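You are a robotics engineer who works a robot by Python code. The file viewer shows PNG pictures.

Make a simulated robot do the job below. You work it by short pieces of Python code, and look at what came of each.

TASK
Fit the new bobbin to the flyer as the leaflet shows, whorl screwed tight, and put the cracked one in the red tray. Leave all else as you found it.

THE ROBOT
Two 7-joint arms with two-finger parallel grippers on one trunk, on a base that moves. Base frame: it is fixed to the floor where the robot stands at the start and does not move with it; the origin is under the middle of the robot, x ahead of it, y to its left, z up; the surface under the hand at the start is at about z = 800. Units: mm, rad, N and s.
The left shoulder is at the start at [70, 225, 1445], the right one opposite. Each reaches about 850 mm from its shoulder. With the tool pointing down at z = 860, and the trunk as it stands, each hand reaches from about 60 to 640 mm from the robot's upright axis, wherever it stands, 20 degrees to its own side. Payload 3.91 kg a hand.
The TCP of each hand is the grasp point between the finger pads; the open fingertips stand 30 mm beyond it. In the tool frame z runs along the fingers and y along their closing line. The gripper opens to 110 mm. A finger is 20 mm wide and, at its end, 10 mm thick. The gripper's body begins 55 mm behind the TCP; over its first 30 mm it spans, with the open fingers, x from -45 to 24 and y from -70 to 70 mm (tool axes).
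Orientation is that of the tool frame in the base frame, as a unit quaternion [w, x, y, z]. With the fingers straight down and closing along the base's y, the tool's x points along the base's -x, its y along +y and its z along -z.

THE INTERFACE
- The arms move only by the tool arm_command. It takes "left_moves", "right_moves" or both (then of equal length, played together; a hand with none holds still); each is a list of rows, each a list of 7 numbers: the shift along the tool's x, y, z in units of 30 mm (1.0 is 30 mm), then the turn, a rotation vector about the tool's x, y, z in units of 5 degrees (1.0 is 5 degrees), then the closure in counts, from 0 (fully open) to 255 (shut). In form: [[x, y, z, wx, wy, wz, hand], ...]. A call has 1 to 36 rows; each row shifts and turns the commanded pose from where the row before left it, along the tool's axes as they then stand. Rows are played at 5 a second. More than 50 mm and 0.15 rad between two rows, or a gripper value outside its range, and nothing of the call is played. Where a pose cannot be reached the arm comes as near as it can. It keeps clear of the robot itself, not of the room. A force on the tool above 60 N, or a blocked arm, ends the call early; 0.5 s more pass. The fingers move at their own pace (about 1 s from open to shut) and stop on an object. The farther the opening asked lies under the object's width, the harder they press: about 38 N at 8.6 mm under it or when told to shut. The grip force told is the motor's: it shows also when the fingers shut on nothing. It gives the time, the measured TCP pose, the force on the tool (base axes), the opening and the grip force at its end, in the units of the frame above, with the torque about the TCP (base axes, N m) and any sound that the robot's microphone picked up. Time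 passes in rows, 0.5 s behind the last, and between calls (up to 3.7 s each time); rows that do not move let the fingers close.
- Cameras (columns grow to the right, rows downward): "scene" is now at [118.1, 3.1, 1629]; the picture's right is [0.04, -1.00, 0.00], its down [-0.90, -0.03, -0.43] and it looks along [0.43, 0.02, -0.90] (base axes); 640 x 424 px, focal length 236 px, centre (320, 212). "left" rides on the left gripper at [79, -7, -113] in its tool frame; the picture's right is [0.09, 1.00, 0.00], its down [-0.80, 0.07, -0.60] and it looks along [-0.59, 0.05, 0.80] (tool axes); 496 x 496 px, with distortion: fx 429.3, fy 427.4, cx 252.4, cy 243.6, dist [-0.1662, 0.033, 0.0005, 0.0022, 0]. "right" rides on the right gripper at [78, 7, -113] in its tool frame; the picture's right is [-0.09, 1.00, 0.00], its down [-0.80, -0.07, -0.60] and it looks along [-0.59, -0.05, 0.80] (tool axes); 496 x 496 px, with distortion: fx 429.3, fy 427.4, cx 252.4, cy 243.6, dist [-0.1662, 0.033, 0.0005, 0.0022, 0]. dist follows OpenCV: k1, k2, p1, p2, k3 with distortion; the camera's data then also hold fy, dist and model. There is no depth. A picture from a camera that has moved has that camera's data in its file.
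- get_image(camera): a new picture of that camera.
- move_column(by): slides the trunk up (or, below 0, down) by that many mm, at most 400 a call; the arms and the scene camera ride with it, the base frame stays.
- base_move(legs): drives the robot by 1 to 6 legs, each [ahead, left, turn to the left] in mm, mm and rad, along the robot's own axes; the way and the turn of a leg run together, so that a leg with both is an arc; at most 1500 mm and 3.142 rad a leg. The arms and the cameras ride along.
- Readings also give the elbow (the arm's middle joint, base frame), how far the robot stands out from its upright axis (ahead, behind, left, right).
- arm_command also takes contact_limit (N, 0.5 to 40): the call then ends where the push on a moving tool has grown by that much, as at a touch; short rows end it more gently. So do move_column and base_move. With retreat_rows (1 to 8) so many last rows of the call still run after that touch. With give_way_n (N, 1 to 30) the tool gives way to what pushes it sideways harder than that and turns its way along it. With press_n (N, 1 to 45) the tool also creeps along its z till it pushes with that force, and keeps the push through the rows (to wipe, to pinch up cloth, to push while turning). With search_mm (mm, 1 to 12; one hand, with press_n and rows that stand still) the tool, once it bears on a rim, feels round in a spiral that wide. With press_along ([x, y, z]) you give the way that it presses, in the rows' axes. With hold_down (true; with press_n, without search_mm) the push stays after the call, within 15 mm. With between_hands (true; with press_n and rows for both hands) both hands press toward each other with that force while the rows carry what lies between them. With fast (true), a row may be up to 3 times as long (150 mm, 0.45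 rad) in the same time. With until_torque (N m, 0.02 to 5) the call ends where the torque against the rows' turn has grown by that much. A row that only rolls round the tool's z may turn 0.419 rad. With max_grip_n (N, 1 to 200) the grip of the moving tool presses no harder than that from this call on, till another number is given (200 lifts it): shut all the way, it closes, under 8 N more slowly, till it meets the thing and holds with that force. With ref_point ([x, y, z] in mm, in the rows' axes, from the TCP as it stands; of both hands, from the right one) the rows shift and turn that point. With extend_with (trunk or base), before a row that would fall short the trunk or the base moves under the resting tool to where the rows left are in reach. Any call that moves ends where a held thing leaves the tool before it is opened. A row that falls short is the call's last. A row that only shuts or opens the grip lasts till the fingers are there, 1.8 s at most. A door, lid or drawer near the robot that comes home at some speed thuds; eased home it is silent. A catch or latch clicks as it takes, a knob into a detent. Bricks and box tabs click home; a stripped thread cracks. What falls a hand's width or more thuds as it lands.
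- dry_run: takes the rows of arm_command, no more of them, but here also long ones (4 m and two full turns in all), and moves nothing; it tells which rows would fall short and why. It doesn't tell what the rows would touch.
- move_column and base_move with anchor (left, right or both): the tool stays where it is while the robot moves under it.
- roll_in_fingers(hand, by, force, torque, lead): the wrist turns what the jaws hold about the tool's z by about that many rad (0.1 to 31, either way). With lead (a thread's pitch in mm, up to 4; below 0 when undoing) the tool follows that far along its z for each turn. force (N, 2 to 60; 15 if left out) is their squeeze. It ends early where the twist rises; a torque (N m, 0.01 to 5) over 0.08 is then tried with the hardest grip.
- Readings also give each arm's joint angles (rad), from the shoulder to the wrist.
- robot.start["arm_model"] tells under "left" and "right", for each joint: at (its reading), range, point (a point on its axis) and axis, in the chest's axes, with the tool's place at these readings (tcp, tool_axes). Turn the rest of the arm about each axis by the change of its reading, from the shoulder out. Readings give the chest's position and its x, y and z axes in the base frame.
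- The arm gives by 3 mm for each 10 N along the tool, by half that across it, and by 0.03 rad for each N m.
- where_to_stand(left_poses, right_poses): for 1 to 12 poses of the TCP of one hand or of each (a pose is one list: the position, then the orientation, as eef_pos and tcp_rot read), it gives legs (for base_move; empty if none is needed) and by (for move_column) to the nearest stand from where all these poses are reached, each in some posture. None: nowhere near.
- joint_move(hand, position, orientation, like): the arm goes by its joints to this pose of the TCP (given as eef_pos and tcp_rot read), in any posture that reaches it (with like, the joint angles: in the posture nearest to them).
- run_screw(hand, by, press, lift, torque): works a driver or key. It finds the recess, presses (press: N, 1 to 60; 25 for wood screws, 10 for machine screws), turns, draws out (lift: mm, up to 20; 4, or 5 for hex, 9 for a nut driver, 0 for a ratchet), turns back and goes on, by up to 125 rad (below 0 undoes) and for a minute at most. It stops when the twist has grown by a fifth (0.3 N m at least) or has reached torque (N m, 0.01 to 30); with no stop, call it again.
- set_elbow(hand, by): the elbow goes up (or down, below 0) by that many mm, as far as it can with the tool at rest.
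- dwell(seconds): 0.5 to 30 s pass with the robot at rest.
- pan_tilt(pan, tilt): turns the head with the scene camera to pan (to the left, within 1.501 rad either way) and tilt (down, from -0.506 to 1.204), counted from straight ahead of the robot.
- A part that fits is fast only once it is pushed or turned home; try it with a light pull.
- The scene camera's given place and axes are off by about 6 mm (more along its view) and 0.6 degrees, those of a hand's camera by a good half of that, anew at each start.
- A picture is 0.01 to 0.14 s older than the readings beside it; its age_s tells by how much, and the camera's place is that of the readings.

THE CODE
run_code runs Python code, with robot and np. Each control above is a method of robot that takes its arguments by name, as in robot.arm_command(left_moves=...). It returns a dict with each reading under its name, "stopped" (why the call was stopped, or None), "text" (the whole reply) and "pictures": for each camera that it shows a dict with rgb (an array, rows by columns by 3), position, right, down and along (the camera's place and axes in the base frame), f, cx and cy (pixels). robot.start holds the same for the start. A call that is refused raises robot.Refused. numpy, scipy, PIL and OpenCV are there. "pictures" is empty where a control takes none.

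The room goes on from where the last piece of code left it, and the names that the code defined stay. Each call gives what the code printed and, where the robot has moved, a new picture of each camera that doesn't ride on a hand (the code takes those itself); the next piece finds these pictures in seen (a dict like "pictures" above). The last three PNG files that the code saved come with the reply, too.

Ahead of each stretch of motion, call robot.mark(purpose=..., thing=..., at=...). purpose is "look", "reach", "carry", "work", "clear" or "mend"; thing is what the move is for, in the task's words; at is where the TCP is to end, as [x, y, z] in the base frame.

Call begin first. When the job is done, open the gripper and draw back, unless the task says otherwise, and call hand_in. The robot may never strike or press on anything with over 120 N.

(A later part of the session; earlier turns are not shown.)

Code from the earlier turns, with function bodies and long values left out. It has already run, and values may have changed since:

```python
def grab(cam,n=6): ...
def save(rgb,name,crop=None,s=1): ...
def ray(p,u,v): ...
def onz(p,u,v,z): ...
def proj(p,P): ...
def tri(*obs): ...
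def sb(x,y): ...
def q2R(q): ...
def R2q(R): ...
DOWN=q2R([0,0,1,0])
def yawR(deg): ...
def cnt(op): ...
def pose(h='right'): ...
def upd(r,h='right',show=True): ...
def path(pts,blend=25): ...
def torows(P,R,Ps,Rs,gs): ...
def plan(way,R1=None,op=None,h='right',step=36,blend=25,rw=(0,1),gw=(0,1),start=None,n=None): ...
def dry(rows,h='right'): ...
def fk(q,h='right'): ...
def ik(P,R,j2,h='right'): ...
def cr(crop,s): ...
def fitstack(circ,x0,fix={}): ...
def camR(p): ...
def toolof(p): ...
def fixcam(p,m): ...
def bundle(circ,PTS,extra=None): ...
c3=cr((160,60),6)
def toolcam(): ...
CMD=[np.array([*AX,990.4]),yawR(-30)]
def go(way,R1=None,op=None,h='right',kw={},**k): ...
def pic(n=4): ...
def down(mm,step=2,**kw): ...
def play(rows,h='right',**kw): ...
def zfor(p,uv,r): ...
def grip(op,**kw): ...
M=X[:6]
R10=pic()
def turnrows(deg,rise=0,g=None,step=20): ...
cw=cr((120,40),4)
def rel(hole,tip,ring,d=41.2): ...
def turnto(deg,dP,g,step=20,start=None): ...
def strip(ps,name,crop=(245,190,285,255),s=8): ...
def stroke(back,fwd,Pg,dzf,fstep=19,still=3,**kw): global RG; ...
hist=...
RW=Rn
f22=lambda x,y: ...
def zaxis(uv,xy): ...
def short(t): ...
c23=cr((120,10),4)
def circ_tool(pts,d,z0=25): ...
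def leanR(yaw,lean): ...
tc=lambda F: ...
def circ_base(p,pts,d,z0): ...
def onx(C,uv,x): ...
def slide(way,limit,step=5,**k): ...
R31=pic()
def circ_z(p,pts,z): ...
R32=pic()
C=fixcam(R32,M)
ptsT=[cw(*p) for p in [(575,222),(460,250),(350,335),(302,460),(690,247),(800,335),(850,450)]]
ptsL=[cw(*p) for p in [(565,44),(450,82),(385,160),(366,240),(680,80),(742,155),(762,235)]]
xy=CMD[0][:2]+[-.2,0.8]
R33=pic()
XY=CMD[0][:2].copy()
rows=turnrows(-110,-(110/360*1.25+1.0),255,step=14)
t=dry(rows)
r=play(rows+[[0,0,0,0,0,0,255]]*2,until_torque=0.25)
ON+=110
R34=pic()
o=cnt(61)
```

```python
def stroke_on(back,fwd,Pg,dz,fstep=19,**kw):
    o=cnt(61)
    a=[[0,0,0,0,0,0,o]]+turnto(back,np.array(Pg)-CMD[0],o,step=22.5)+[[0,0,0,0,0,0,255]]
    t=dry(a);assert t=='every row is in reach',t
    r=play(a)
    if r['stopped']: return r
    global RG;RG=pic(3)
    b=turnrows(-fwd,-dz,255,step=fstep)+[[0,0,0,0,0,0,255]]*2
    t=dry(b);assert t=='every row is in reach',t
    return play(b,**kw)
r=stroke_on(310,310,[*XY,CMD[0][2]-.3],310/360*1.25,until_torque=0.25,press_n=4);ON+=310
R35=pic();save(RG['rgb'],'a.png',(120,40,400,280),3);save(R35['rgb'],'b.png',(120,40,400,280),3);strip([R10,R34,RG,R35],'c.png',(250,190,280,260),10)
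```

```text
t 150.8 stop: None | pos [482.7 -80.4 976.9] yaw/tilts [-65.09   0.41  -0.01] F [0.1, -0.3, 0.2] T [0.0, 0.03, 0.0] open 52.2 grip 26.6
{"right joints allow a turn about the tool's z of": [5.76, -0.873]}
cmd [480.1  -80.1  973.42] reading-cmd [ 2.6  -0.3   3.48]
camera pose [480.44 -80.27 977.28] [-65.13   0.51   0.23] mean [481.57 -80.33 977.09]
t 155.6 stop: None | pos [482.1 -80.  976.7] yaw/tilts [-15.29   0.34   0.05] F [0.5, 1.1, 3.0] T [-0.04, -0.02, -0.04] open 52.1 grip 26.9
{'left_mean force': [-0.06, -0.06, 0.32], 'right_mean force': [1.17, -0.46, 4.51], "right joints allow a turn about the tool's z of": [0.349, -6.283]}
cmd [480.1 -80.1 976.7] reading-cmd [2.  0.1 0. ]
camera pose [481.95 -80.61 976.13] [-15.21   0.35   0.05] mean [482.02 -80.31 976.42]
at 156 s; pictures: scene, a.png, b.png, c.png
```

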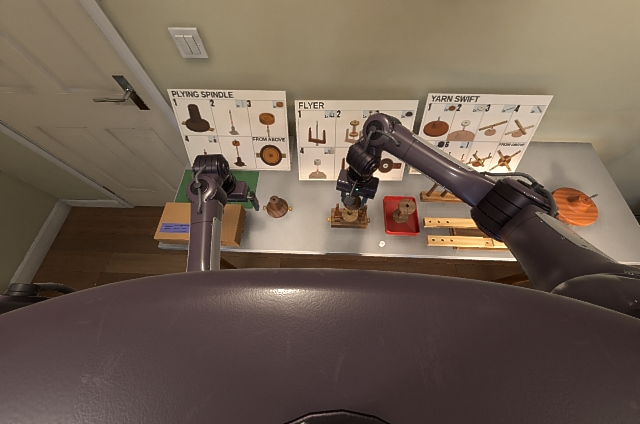

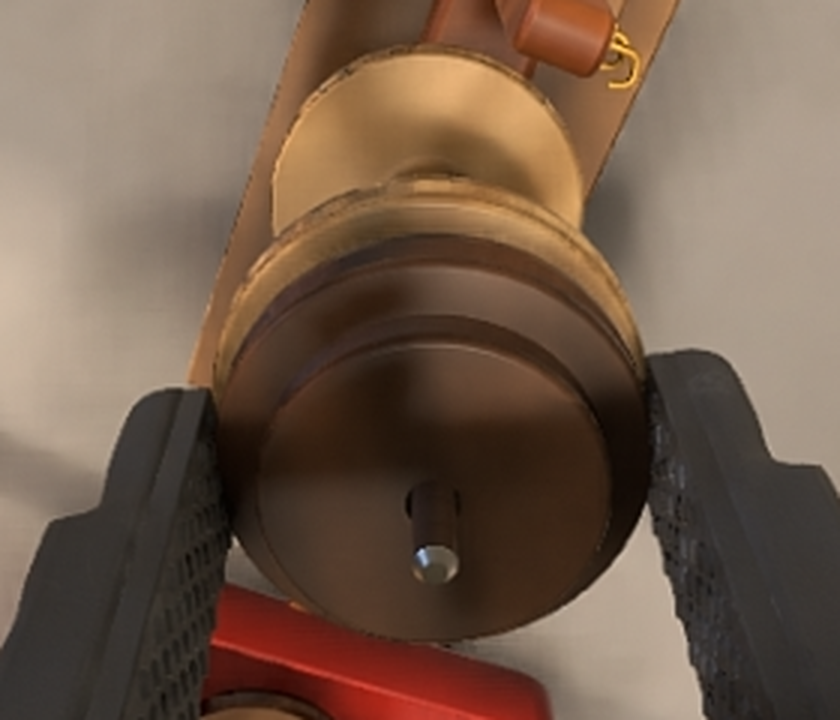

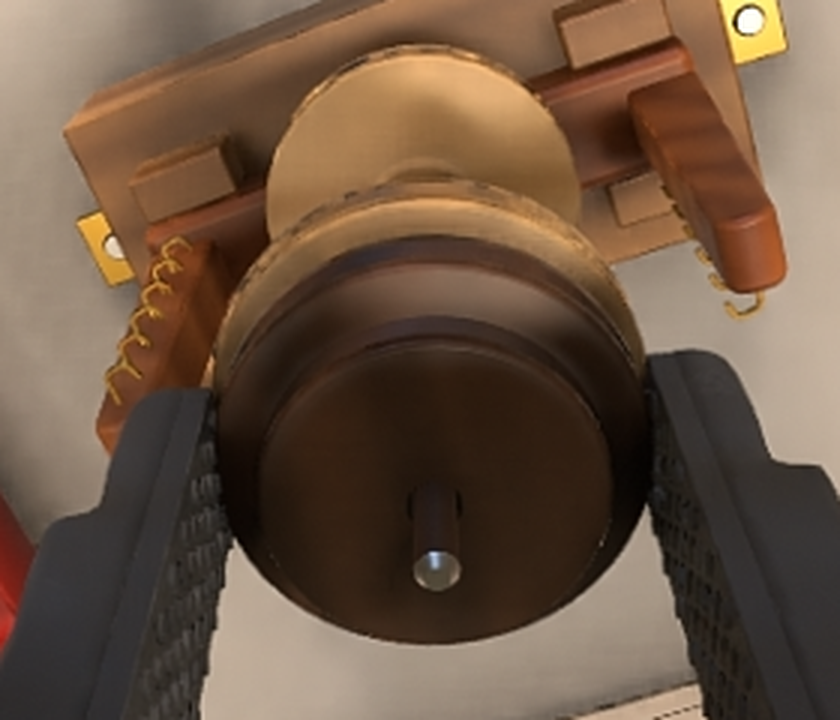

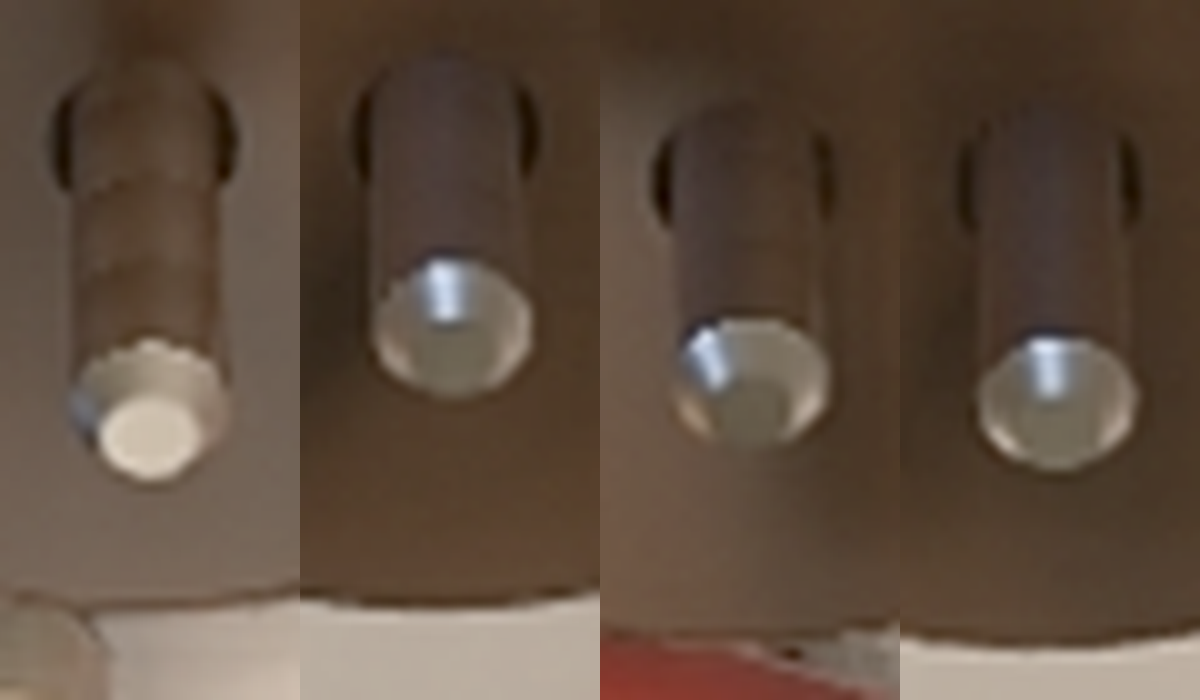

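```python
r=stroke_on(310,310,[*XY,CMD[0][2]+.4],310/360*1.25,until_torque=0.25,press_n=3);ON+=310
R36=pic();save(R36['rgb'],'b.png',(120,40,400,280),3);strip([R10,R35,RG,R36],'c.png',(250,190,280,260),10);print(r['right_joint angles'])
```

```text
t 161.4 stop: None | pos [482.6 -80.1 974.4] yaw/tilts [-64.84   0.35   0.09] F [0.3, -1.4, 1.3] T [0.05, 0.04, 0.02] open 51.9 grip 30.1
{"right joints allow a turn about the tool's z of": [5.76, -0.873]}
cmd [480.1 -80.1 977.1] reading-cmd [ 2.5  0.  -2.7]
camera pose [482.21 -79.98 974.67] [-64.82   0.23   0.09] mean [482.4  -80.04 974.54]
t 166.1 stop: None | pos [483.  -80.9 974.3] yaw/tilts [-15.06   0.33   0.16] F [-1.1, 0.2, 3.6] T [-0.15, -0.04, -0.02] open 51.9 grip 29.6
{'left_mean force': [0.46, -0.17, -0.26], 'right_mean force': [0.03, 0.39, 2.09], "right joints allow a turn about the tool's z of": [0.524, -6.283]}
cmd [480.1 -80.1 974.3] reading-cmd [ 2.9 -0.8  0. ]
camera pose [480.52 -80.64 975.41] [-15.12   0.33   0.14] mean [481.76 -80.77 974.86]
[0.862, 0.325, -1.133, 1.216, -1.457, -0.674, 2.536]
at 166 s; pictures: scene, b.png, c.png
```

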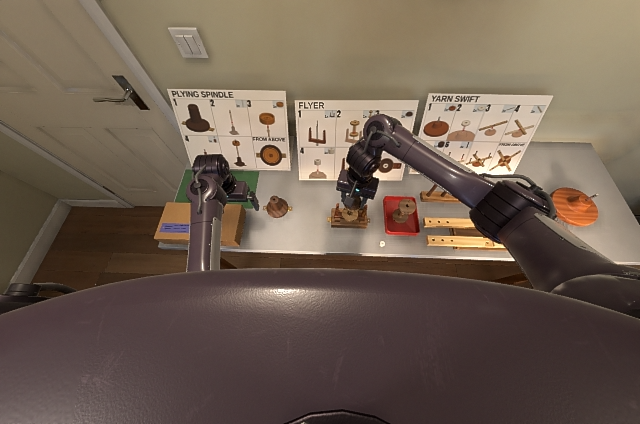

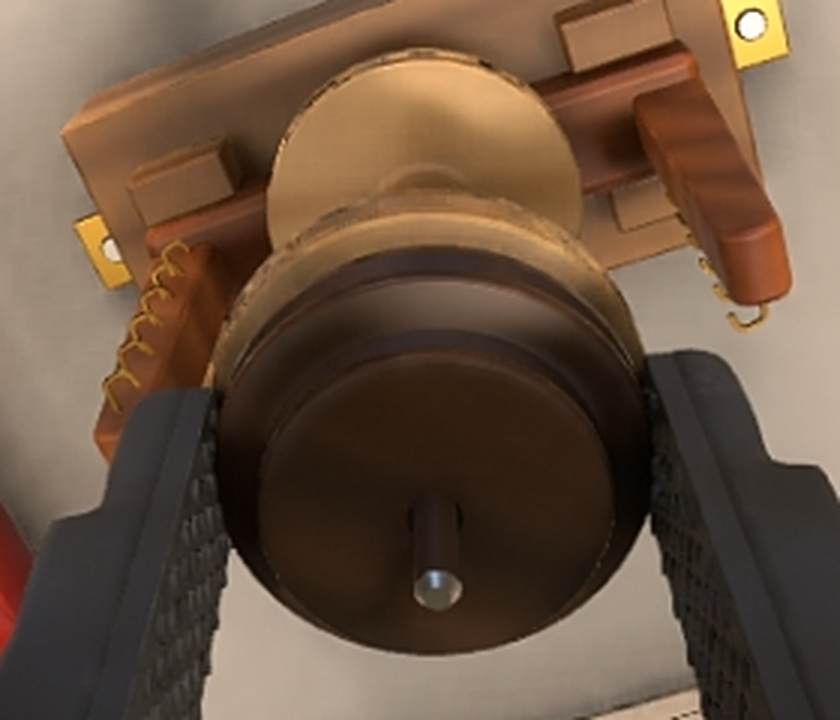

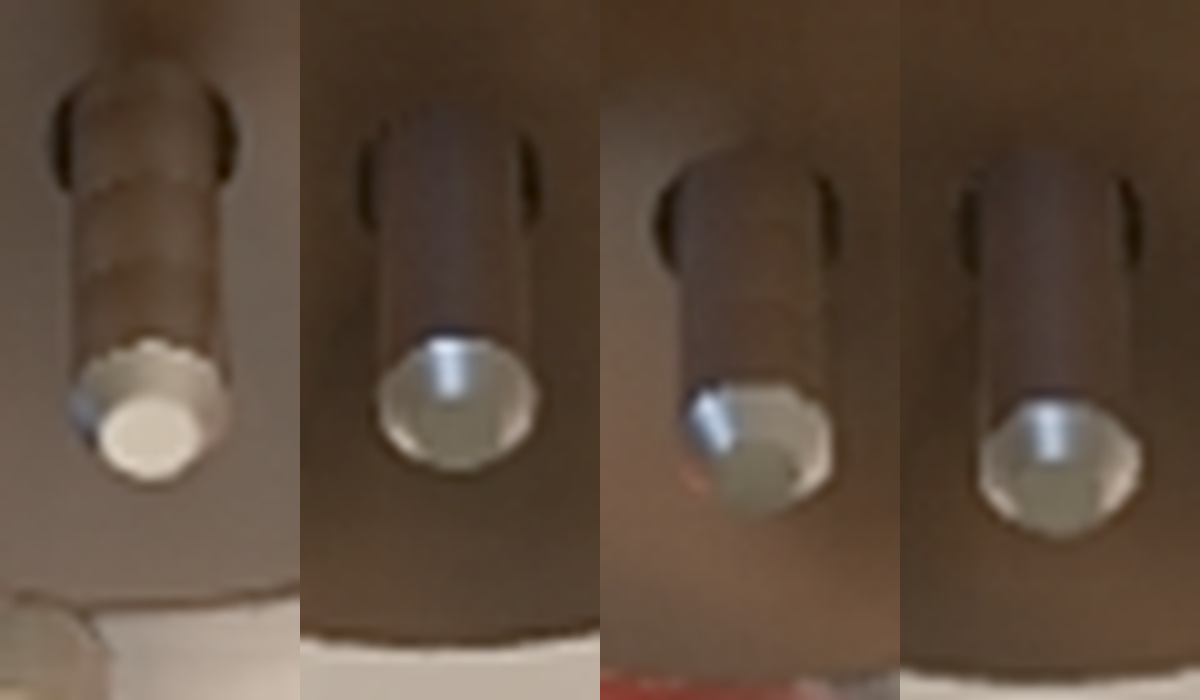

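```python
XY=XY+[.3,-.9]
r=stroke_on(310,310,[*XY,CMD[0][2]+1.2],310/360*1.25,until_torque=0.25);ON+=310
R37=pic();save(R37['rgb'],'b.png',(120,40,400,280),3);strip([R10,R36,RG,R37],'c.png',(250,190,280,260),10);print(r['right_joint angles'])
```

```text
t 171.6 stop: None | pos [482.  -80.9 974.8] yaw/tilts [-64.84   0.48   0.31] F [0.6, 0.3, 1.4] T [0.01, 0.06, -0.01] open 52.1 grip 28.7
{"right joints allow a turn about the tool's z of": [5.76, -0.873]}
cmd [480.4 -81.  975.5] reading-cmd [ 1.6  0.1 -0.7]
camera pose [481.51 -80.28 975.14] [-64.88   0.44   0.36] mean [481.76 -80.59 974.97]
t 176.3 stop: None | pos [482.3 -81.6 973. ] yaw/tilts [-15.29   0.1    0.13] F [1.1, -0.4, 3.7] T [0.04, -0.08, 0.02] open 52.2 grip 28.2
{'left_mean force': [0.29, -0.27, 0.02], 'right_mean force': [0.74, -0.39, 2.75], "right joints allow a turn about the tool's z of": [0.524, -6.283]}
cmd [480.4  -81.   974.42] reading-cmd [ 1.9  -0.6  -1.42]
camera pose [480.54 -81.98 972.96] [-15.32   0.12   0.19] mean [481.42 -81.79 972.98]
[1.002, 0.361, -1.379, 1.257, -1.361, -0.49, 2.628]
at 176 s; pictures: scene, b.png, c.png
```

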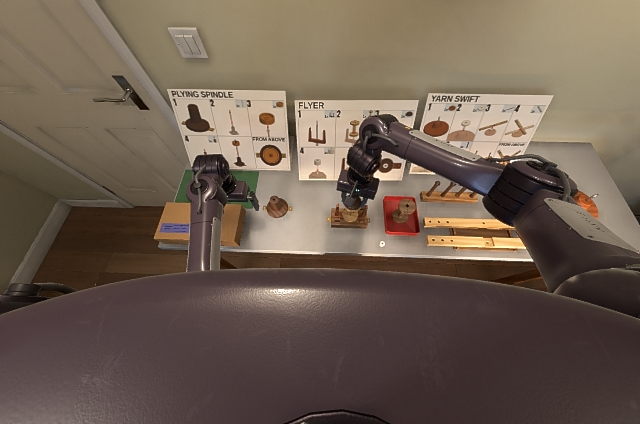

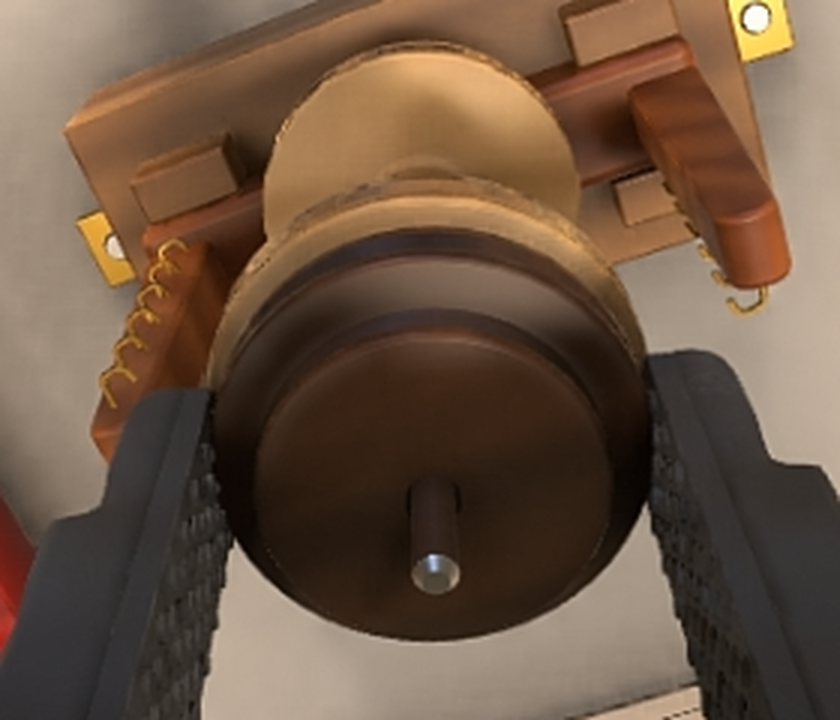

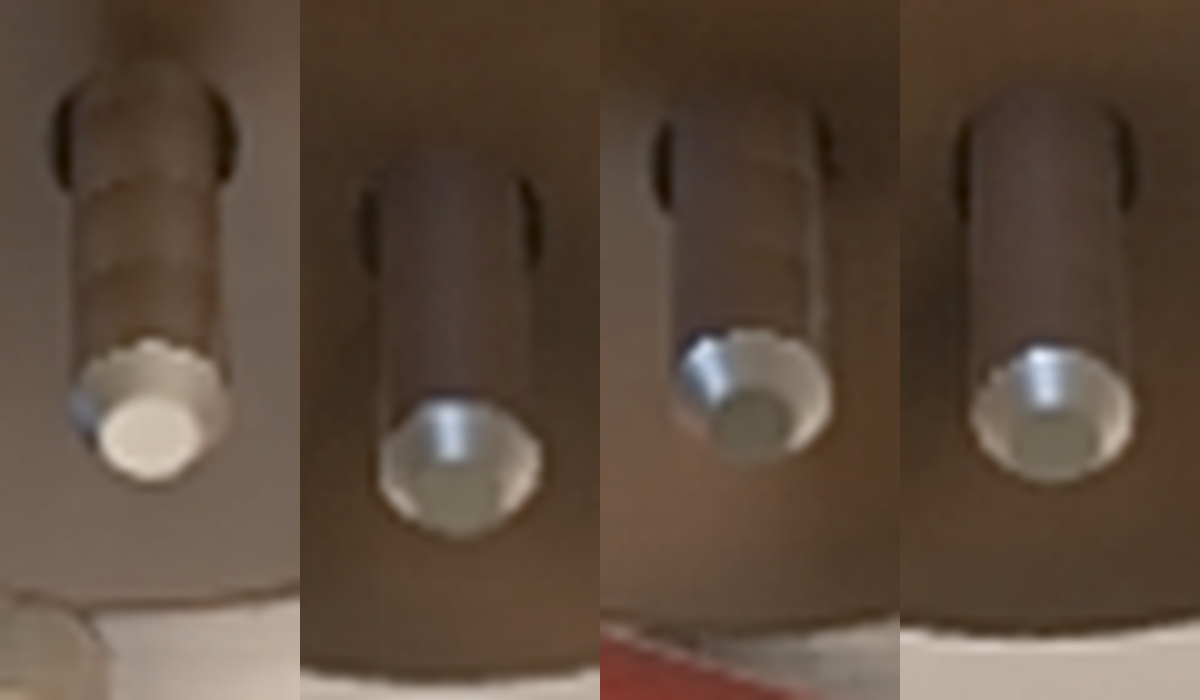

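```python
def windback(back,Pg,force):
    o=cnt(61)
    a=[[0,0,0,0,0,0,o]]+turnto(back,np.array(Pg)-CMD[0],o,step=22.5)+[[0,0,0,0,0,0,255]]
    t=dry(a);assert t=='every row is in reach',t
    return play(a,max_grip_n=force)
def cwrows(degs): return [[0,0,d/360*1.25/30,0,0,d/5,255] for d in degs]
r=windback(325,[*XY,CMD[0][2]+1.2],10);RG=pic(3)
degs=[6,12,18,20,20,20,20,20,20,20,18,15,12,9]+[6]*15+[5];print(sum(degs))
rows=cwrows(degs);t=dry(rows);assert t=='every row is in reach',t
r=play(rows,until_torque=0.2)
R38=pic();save(R38['rgb'],'b.png',(120,40,400,280),3);strip([R10,R37,RG,R38],'c.png',(250,190,280,260),10);print(r['right_joint angles'])
```

```text
t 182.4 stop: None | pos [481.9 -80.9 974.4] yaw/tilts [-50.06   0.21   0.35] F [0.1, -0.8, 2.3] T [0.02, -0.04, -0.02] open 53.0 grip 10.3
{"right joints allow a turn about the tool's z of": [6.109, -0.524]}
cmd [480.4  -81.   975.62] reading-cmd [ 1.5   0.1  -1.22]
camera pose [480.81 -80.3  975.03] [-50.01   0.13   0.33] mean [481.36 -80.6  974.72]
325
t 188.8 stop: None | pos [483.3 -80.8 971.8] yaw/tilts [-15.29   0.33   0.16] F [0.0, -0.2, 2.2] T [-0.02, 0.02, 0.04] open 52.8 grip 8.9
{"right joints allow a turn about the tool's z of": [0.524, -6.283]}
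cmd [480.4 -81.  974.5] reading-cmd [ 2.9  0.2 -2.7]
camera pose [481.89 -80.71 973.91] [-15.3    0.41   0.16] mean [482.6  -80.76 972.85]
[1.021, 0.358, -1.412, 1.251, -1.347, -0.463, 2.634]
at 189 s; pictures: scene, b.png, c.png
```

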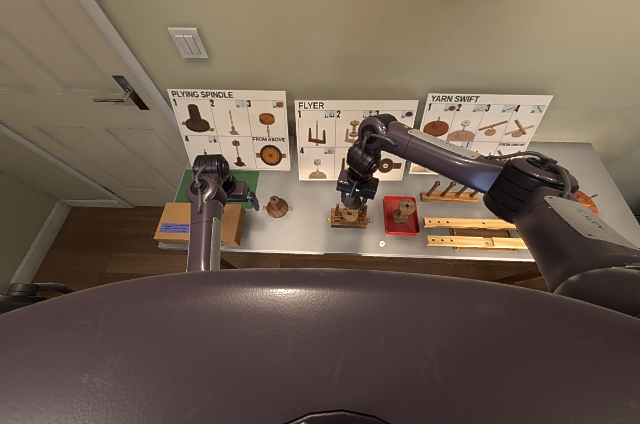

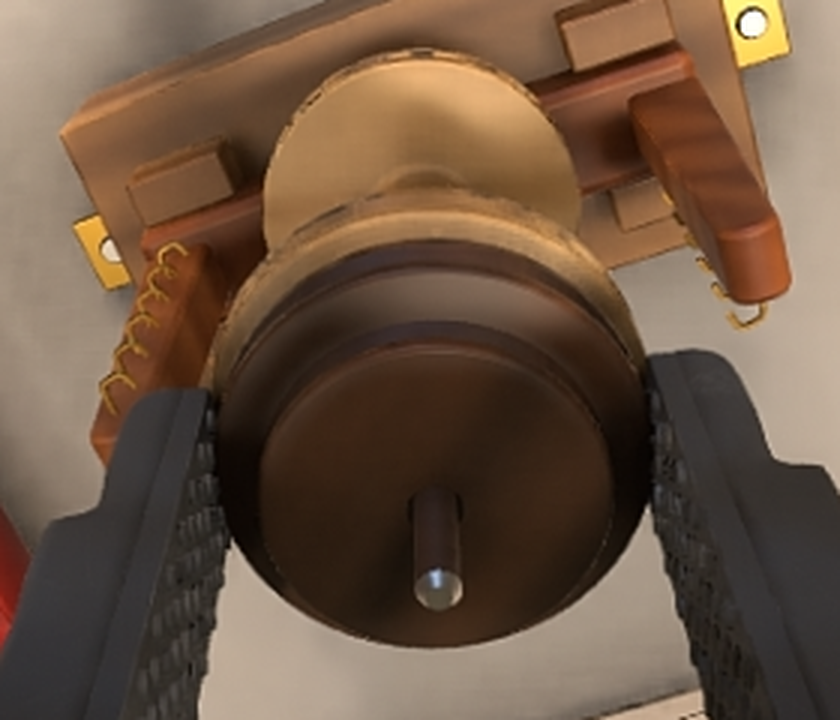

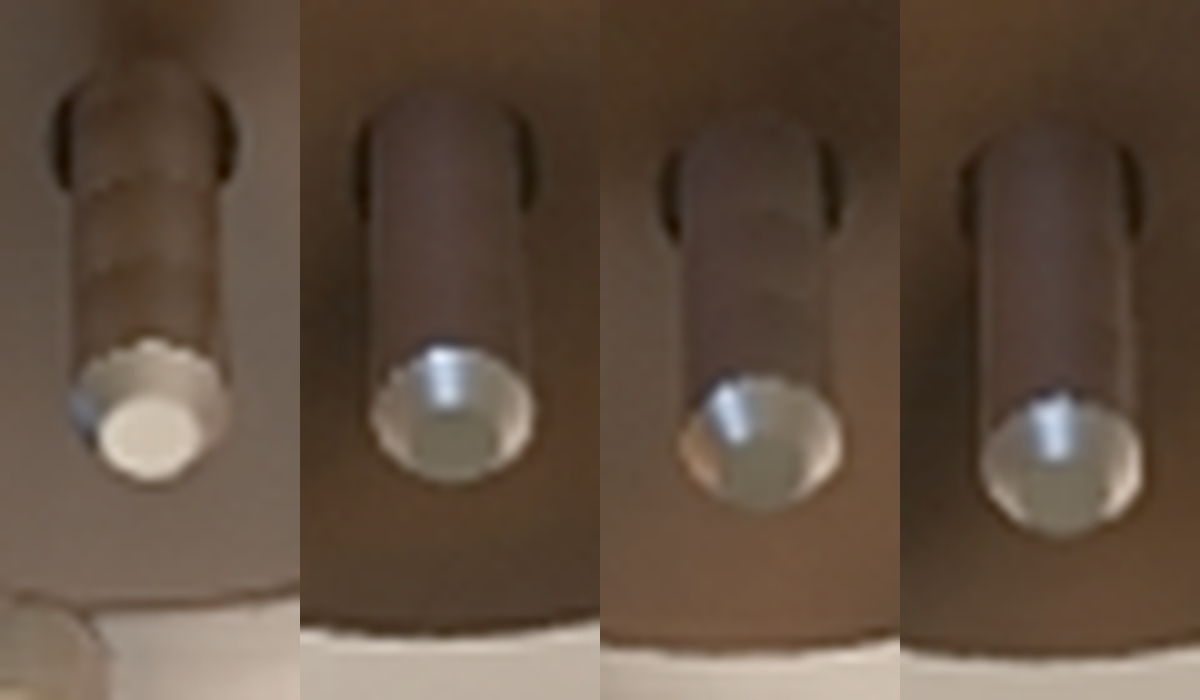

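```python
ON+=325
r=windback(250,[*(XY+[.2,-.3]),CMD[0][2]+1.2],10);RG=pic(3)
y0=(CMD[1]*DOWN.inv()).as_euler('zyx',degrees=True)[0]
degs=[4]+[6]*35
rows=cwrows(degs);t=dry(rows);assert t=='every row is in reach',t
r=play(rows,until_torque=0.17)
y1=(CMD[1]*DOWN.inv()).as_euler('zyx',degrees=True)[0];print('turned',(y0-y1)%360)
R39=pic();save(R39['rgb'],'b.png',(120,0,400,280),3.5);strip([R10,R38,RG,R39],'c.png',(250,190,280,260),10);print(r['right_joint angles'])
```

```text
t 193.5 stop: None | pos [484.2 -80.7 972.8] yaw/tilts [-125.08    0.57    0.09] F [0.0, -0.6, 0.0] T [0.0, 0.03, 0.02] open 52.8 grip 10.2
{"right joints allow a turn about the tool's z of": [4.712, -1.92]}
cmd [480.6 -81.3 975.7] reading-cmd [ 3.6  0.6 -2.9]
camera pose [482.42 -81.48 973.9 ] [-125.04    0.44    0.08] mean [483.31 -81.09 973.35]
t 197.2 stop: stopped in row 14 (right hand): the torque grew by the amount asked; the commanded pose is now the measured one | pos [481.8 -80.8 973.9] yaw/tilts [159.6    0.28   0.4 ] F [-0.2, -1.0, -2.2] T [0.02, 0.0, 0.0] open 52.5 grip 8.8
{"right joints allow a turn about the tool's z of": [3.491, -3.142], 'stopped in row 14 (right hand)': 'the torque grew by the amount asked; the commanded pose is now the measured one'}
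cmd [480.6 -81.3 973.9] reading-cmd [1.2 0.5 0. ]
turned 75.33442010492456
camera pose [482.46 -81.79 973.93] [159.43   0.24   0.23] mean [482.13 -81.3  973.92]
[1.34, 0.325, -1.932, 1.342, -1.096, -0.113, -0.183]
at 197 s; pictures: scene, b.png, c.png
```

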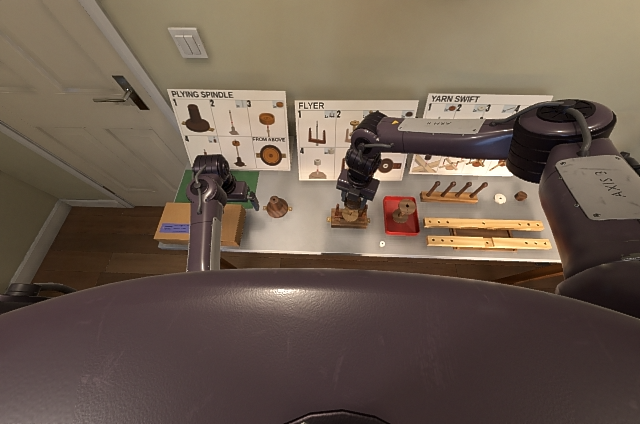

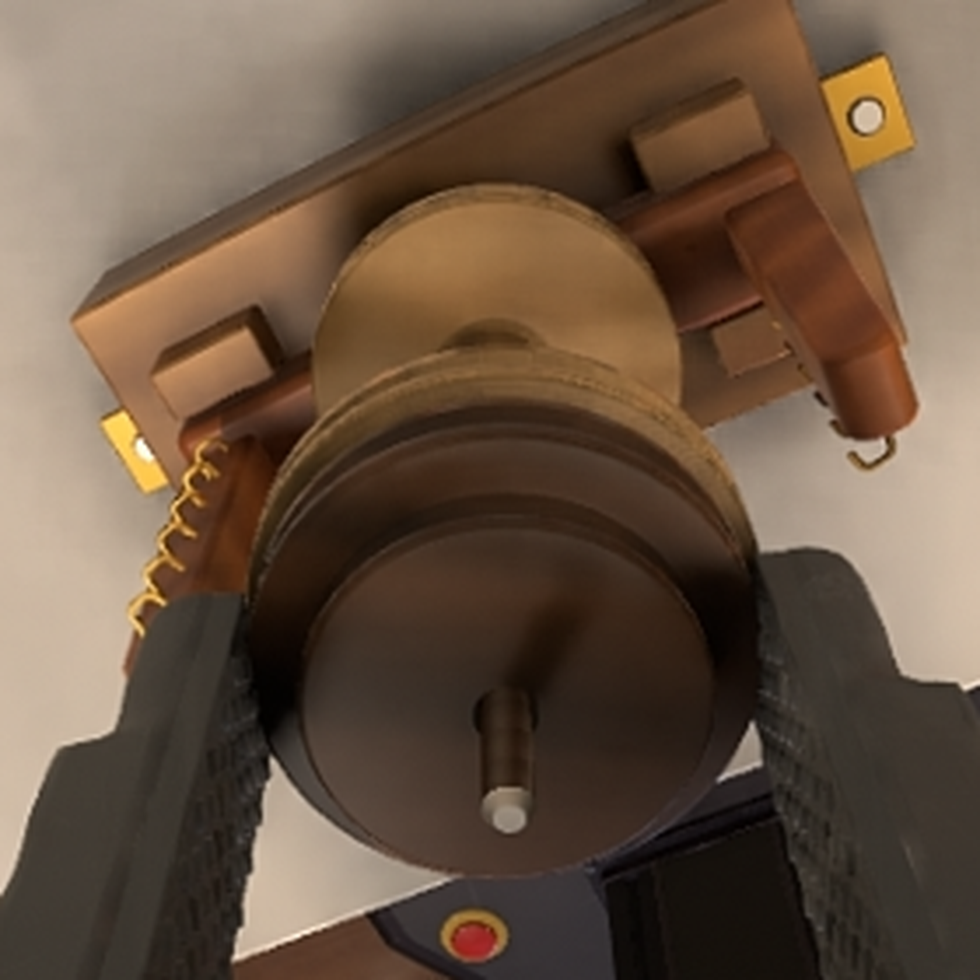

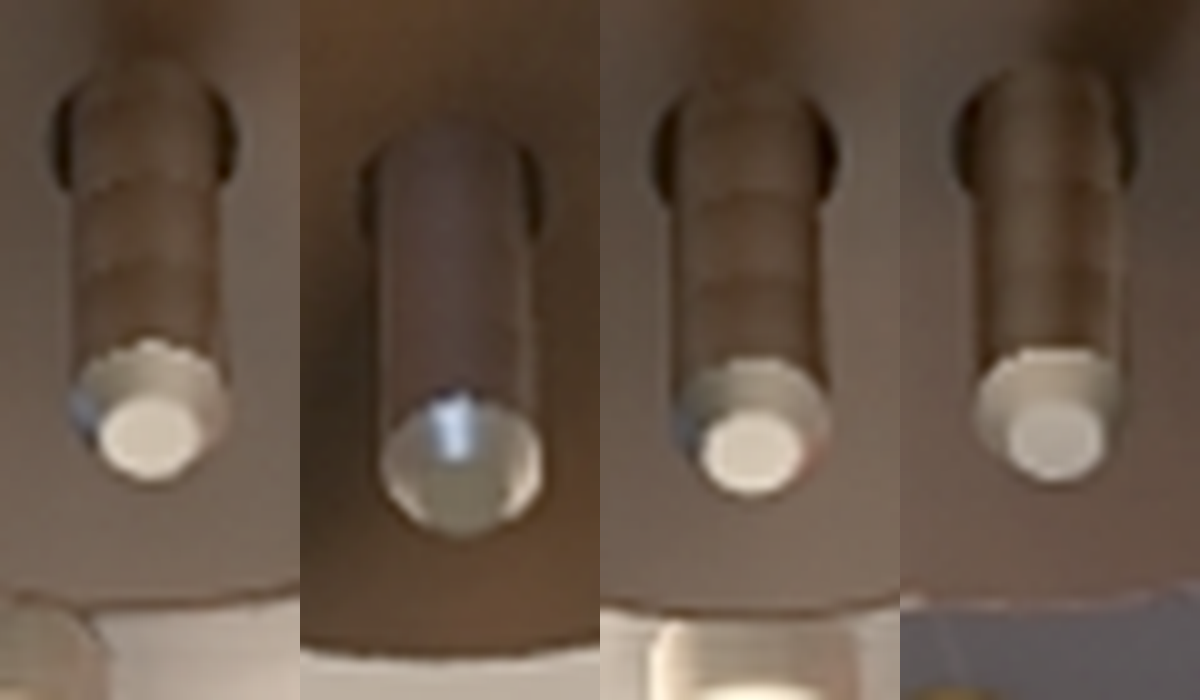

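```python
y0=(CMD[1]*DOWN.inv()).as_euler('zyx',degrees=True)[0]
robot.mark(purpose='work',thing='whorl, tighten',at=[482.2,-81,973])
rows=[[0,0,1.3/30,0,0,0,255],[0,0,0,0,0,0,255]]+cwrows([.35]*24)
r=play(rows,until_torque=0.3,max_grip_n=20)
y1=(pose()[1]*DOWN.inv()).as_euler('zyx',degrees=True)[0];print('turned',y0-y1);print(r['text'][-500:])
R40=pic();save(R40['rgb'],'b.png',(120,0,400,280),3.5)
```

```text
t 203.9 stop: stopped in row 25 (right hand): the torque grew by the amount asked; the commanded pose is now the measured one | pos [480.8 -80.5 973.3] yaw/tilts [152.59   0.    -0.  ] F [0.3, -0.8, -0.6] T [0.0, 0.01, 0.02] open 52.3 grip 17.9
{"right joints allow a turn about the tool's z of": [3.316, -3.316], 'stopped in row 25 (right hand)': 'the torque grew by the amount asked; the commanded pose is now the measured one'}
cmd [480.6 -81.3 973.3] reading-cmd [0.2 0.8 0. ]
turned 7.010401719542301
.14, -0.073]
right_elbow: [348.0, -303.1, 1367.2]
right joints allow a turn about the tool's z of: [3.316, -3.316]
trunk travel left (down, up): [-939.0, 1.0]
robot x, y, heading: [2.2, 1.6, -0.0]
stands out: [574.0, 265.0, 363.0, 381.0]
chest position: [4.6, 0.1, 1444.7]
chest axes: [[1.0, -0.0001, -0.0041], [0.0001, 1.0, -0.0003], [0.0041, 0.0003, 1.0]]
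head pan, tilt: [0.037, 1.122]
stopped in row 25 (right hand): the torque grew by the amount asked; the commanded pose is now the measured one
camera pose [481.54 -81.31 974.22] [152.55   0.03   0.11] mean [481.17 -80.91 973.76]
at 204 s; pictures: scene, b.png
```

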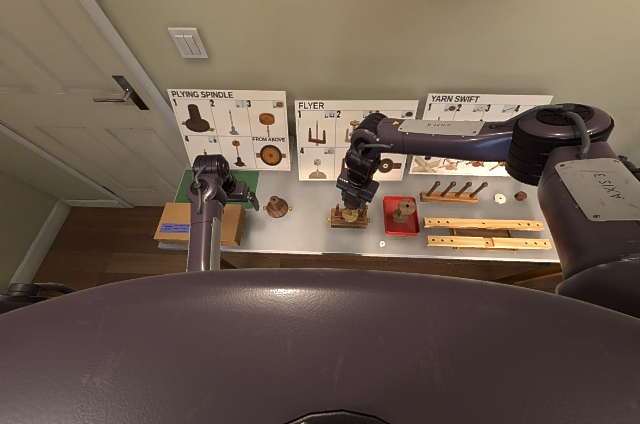

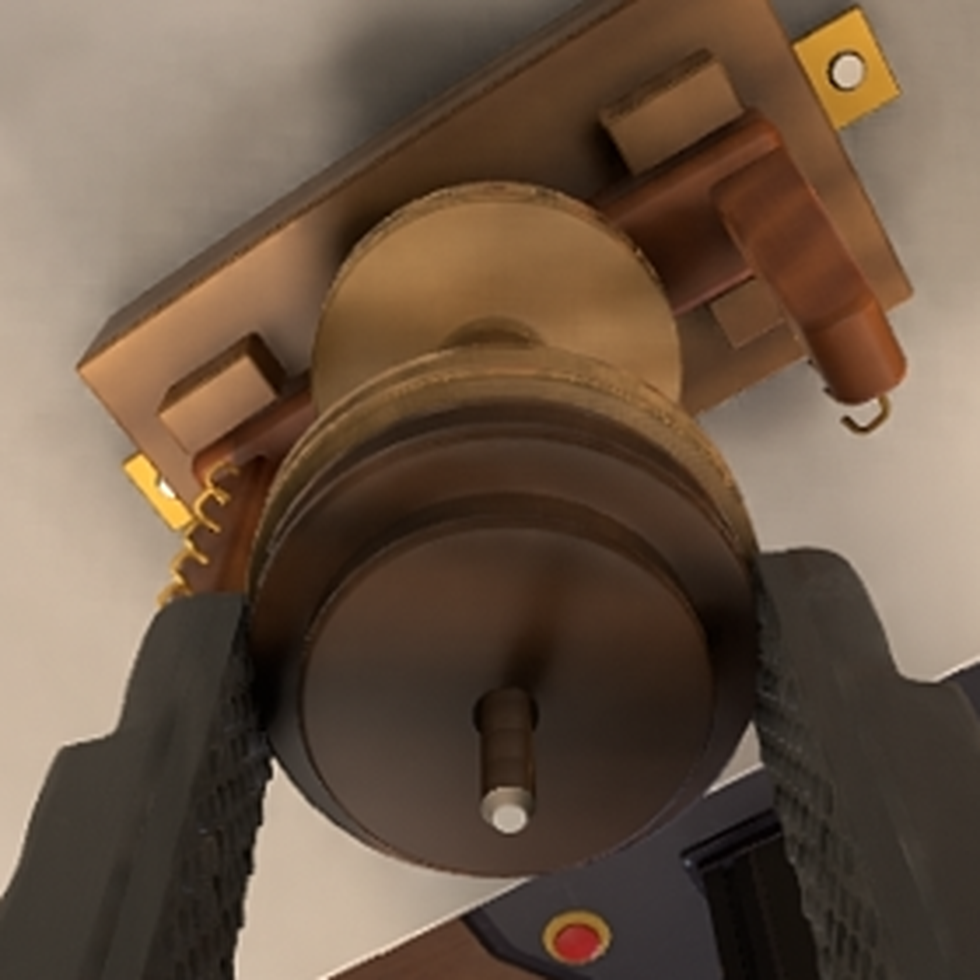

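```python
y0=(CMD[1]*DOWN.inv()).as_euler('zyx',degrees=True)[0]
rows=cwrows([.4]*26);rows[0][2]+=.8/30
r=play(rows,until_torque=0.44,max_grip_n=20)
y1=(pose()[1]*DOWN.inv()).as_euler('zyx',degrees=True)[0];print('turned',y0-y1);print(r['text'][-300:])
R41=pic();save(R41['rgb'],'b.png',(120,0,400,280),3.5)
```

```text
t 206.5 stop: stopped in row 7 (right hand): the torque grew by the amount asked; the commanded pose is now the measured one | pos [480.8 -80.6 973.3] yaw/tilts [151.04   0.28   0.31] F [0.1, 1.0, 0.1] T [0.01, 0.02, 0.02] open 52.4 grip 18.6
{"right joints allow a turn about the tool's z of": [3.316, -3.316], 'stopped in row 7 (right hand)': 'the torque grew by the amount asked; the commanded pose is now the measured one'}
cmd [480.6 -81.3 973.3] reading-cmd [0.2 0.7 0. ]
turned 1.5570294516203376
 -0.0]
stands out: [573.0, 265.0, 363.0, 381.0]
chest position: [4.5, 0.4, 1444.6]
chest axes: [[1.0, 0.0, -0.004], [0.0, 1.0, -0.0006], [0.004, 0.0006, 1.0]]
head pan, tilt: [0.037, 1.122]
stopped in row 7 (right hand): the torque grew by the amount asked; the commanded pose is now the measured one
camera pose [482.61 -81.06 974.32] [151.09   0.2    0.26] mean [481.71 -80.83 973.81]
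at 206 s; pictures: scene, b.png
```

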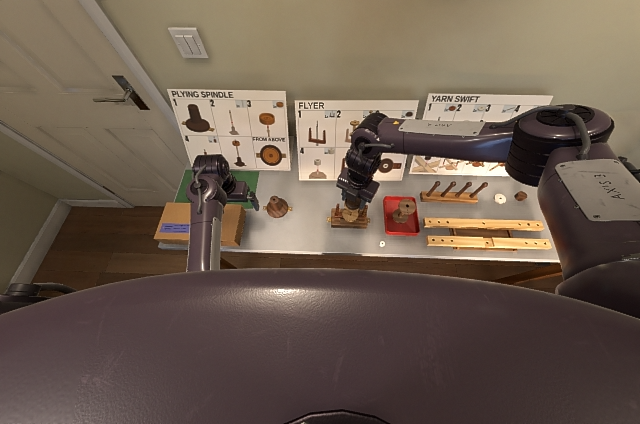

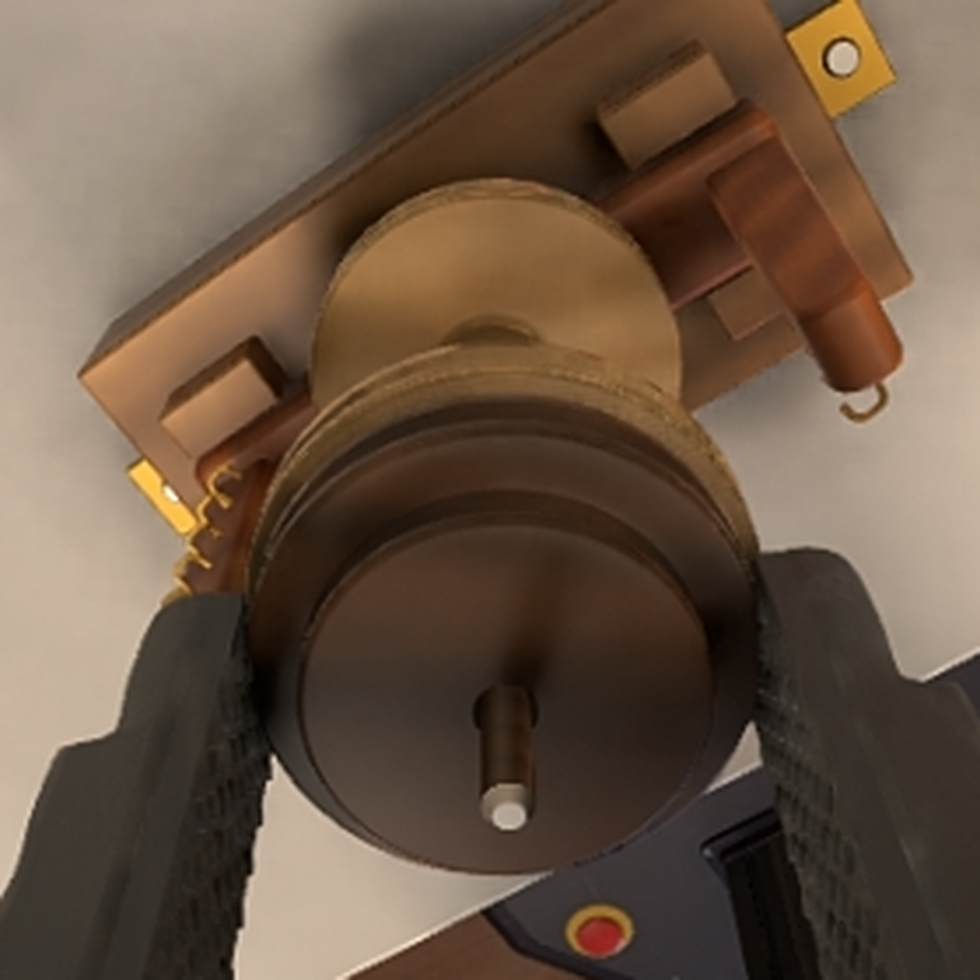

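```python
CMD[:]=[np.array([481.6,-80.8,973.7]),R41['R']]
robot.mark(purpose='clear',thing='whorl',at=list(CMD[0]))
r=grip(64)
R42=pic();save(R42['rgb'],'b.png',(120,40,400,280),4)
BG=np.array([391.3,-198.7])
robot.mark(purpose='reach',thing='white bearing',at=[*BG,831])
r=go([[*CMD[0][:2],1036],[*BG,1015],[*BG,853]],yawR(151),34,blend=[18,60],gw=(.3,.7),rw=(.15,.8),step=30);print(r['right_joint angles'])
R43=pic();save(R43['rgb'],'a.png',(160,60,360,260),6)
```

```text
t 207.6 stop: None | pos [481.1 -80.  973.7] yaw/tilts [151.51   0.17   0.28] F [0.3, -0.2, -0.4] T [0.01, 0.02, -0.01] open 64.4 grip 0.0
{'left_mean force': [0.12, 0.04, 0.03], 'right_mean force': [-0.23, 0.1, -0.36], "right joints allow a turn about the tool's z of": [3.316, -3.316]}
cmd [481.6 -80.8 973.7] reading-cmd [-0.5  0.8  0. ]
camera pose [481.91 -80.69 973.97] [151.68   0.17   0.23] mean [481.51 -80.35 973.83]
t 211.3 stop: None | pos [ 391.3 -201.2  852.8] yaw/tilts [151.18  -0.11  -0.03] F [-0.3, -1.1, -0.3] T [0.0, 0.02, -0.01] open 34.6 grip 0.1
{"right joints allow a turn about the tool's z of": [6.109, -2.967]}
cmd [ 391.3 -198.7  853. ] reading-cmd [ 0.  -2.5 -0.2]
[1.087, 0.618, -2.046, 1.433, -0.761, -0.297, -0.278]
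camera pose [ 389.55 -201.2   852.69] [151.11  -0.23  -0.05] mean [ 390.43 -201.2   852.75]
at 211 s; pictures: scene, b.png, a.png
```

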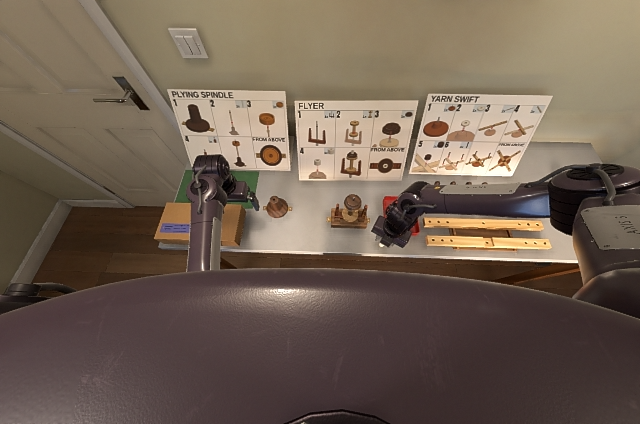

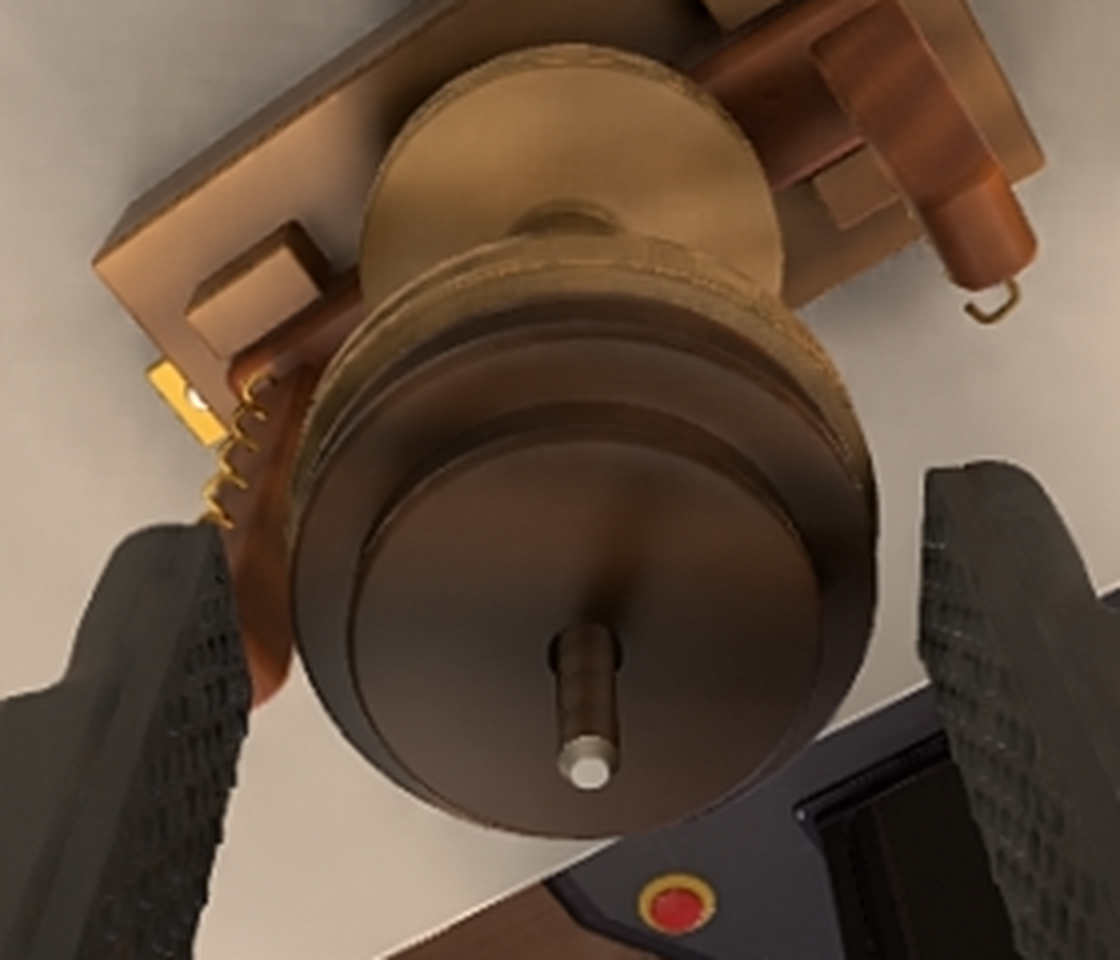

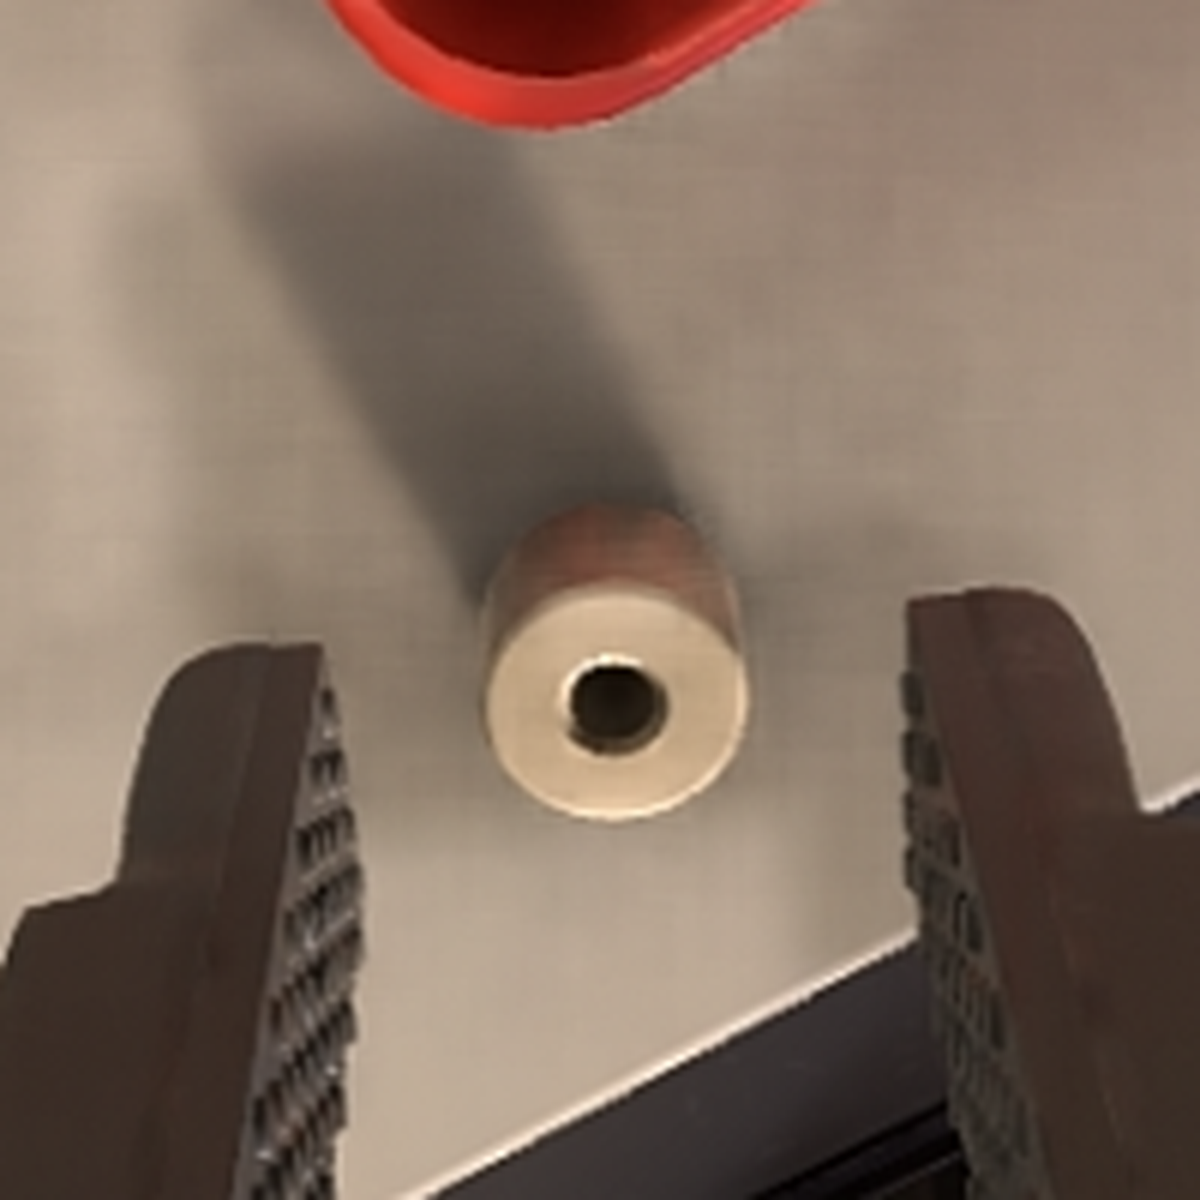

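```python
v,e=circ_tool([c3(*p) for p in [(615,583),(520,620),(481,702),(520,786),(612,824),(708,788),(749,702),(710,618)]],18,40)
h=onz(toolcam(),*c3(614,703),40.6);print(v,e,h)
hx=(v[:2]+h[:2])/2;assert np.abs(hx).max()<5
tg=CMD[0]+R43['R'].apply([*hx,0]);tg[2]=CMD[0][2]-21.5
r=go([tg],None,30,n=4)
r=grip(0,max_grip_n=15)
R44=pic();save(R44['rgb'],'a.png',(160,60,360,260),6)
C=fixcam(R42,M);print('tip',onz(C,*cw(589,771),976.8),'hole',onz(C,*cw(585,654),958.3))
```

```text
[-1.3  -0.41 38.93] 0.07737429755181985 [-1.91 -0.51 40.6 ]
t 212.4 stop: None | pos [ 390.1 -197.3  830.1] yaw/tilts [151.18   0.    -0.  ] F [0.1, -0.4, 0.1] T [-0.01, 0.01, -0.01] open 31.5 grip 0.0
{"right joints allow a turn about the tool's z of": [6.109, -2.967]}
cmd [ 390.12 -197.52  831.5 ] reading-cmd [-0.02  0.22 -1.4 ]
t 214.0 stop: None | pos [ 390.  -198.1  831.2] yaw/tilts [151.18  -0.11  -0.03] F [-0.1, -1.1, 1.2] T [-0.01, 0.01, 0.0] open 17.2 grip 13.9
{'left_mean force': [0.16, 0.07, 0.0], 'right_mean force': [-0.04, -0.09, 0.35], "right joints allow a turn about the tool's z of": [6.109, -2.967]}
cmd [ 390.12 -197.52  831.5 ] reading-cmd [-0.12 -0.58 -0.3 ]
camera pose [ 389.22 -198.55  831.77] [151.15  -0.28  -0.01] mean [ 389.61 -198.33  831.49]
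tip [482.08 -81.44 976.8 ] hole [481.71 -81.25 958.3 ]
at 214 s; pictures: scene, a.png
```

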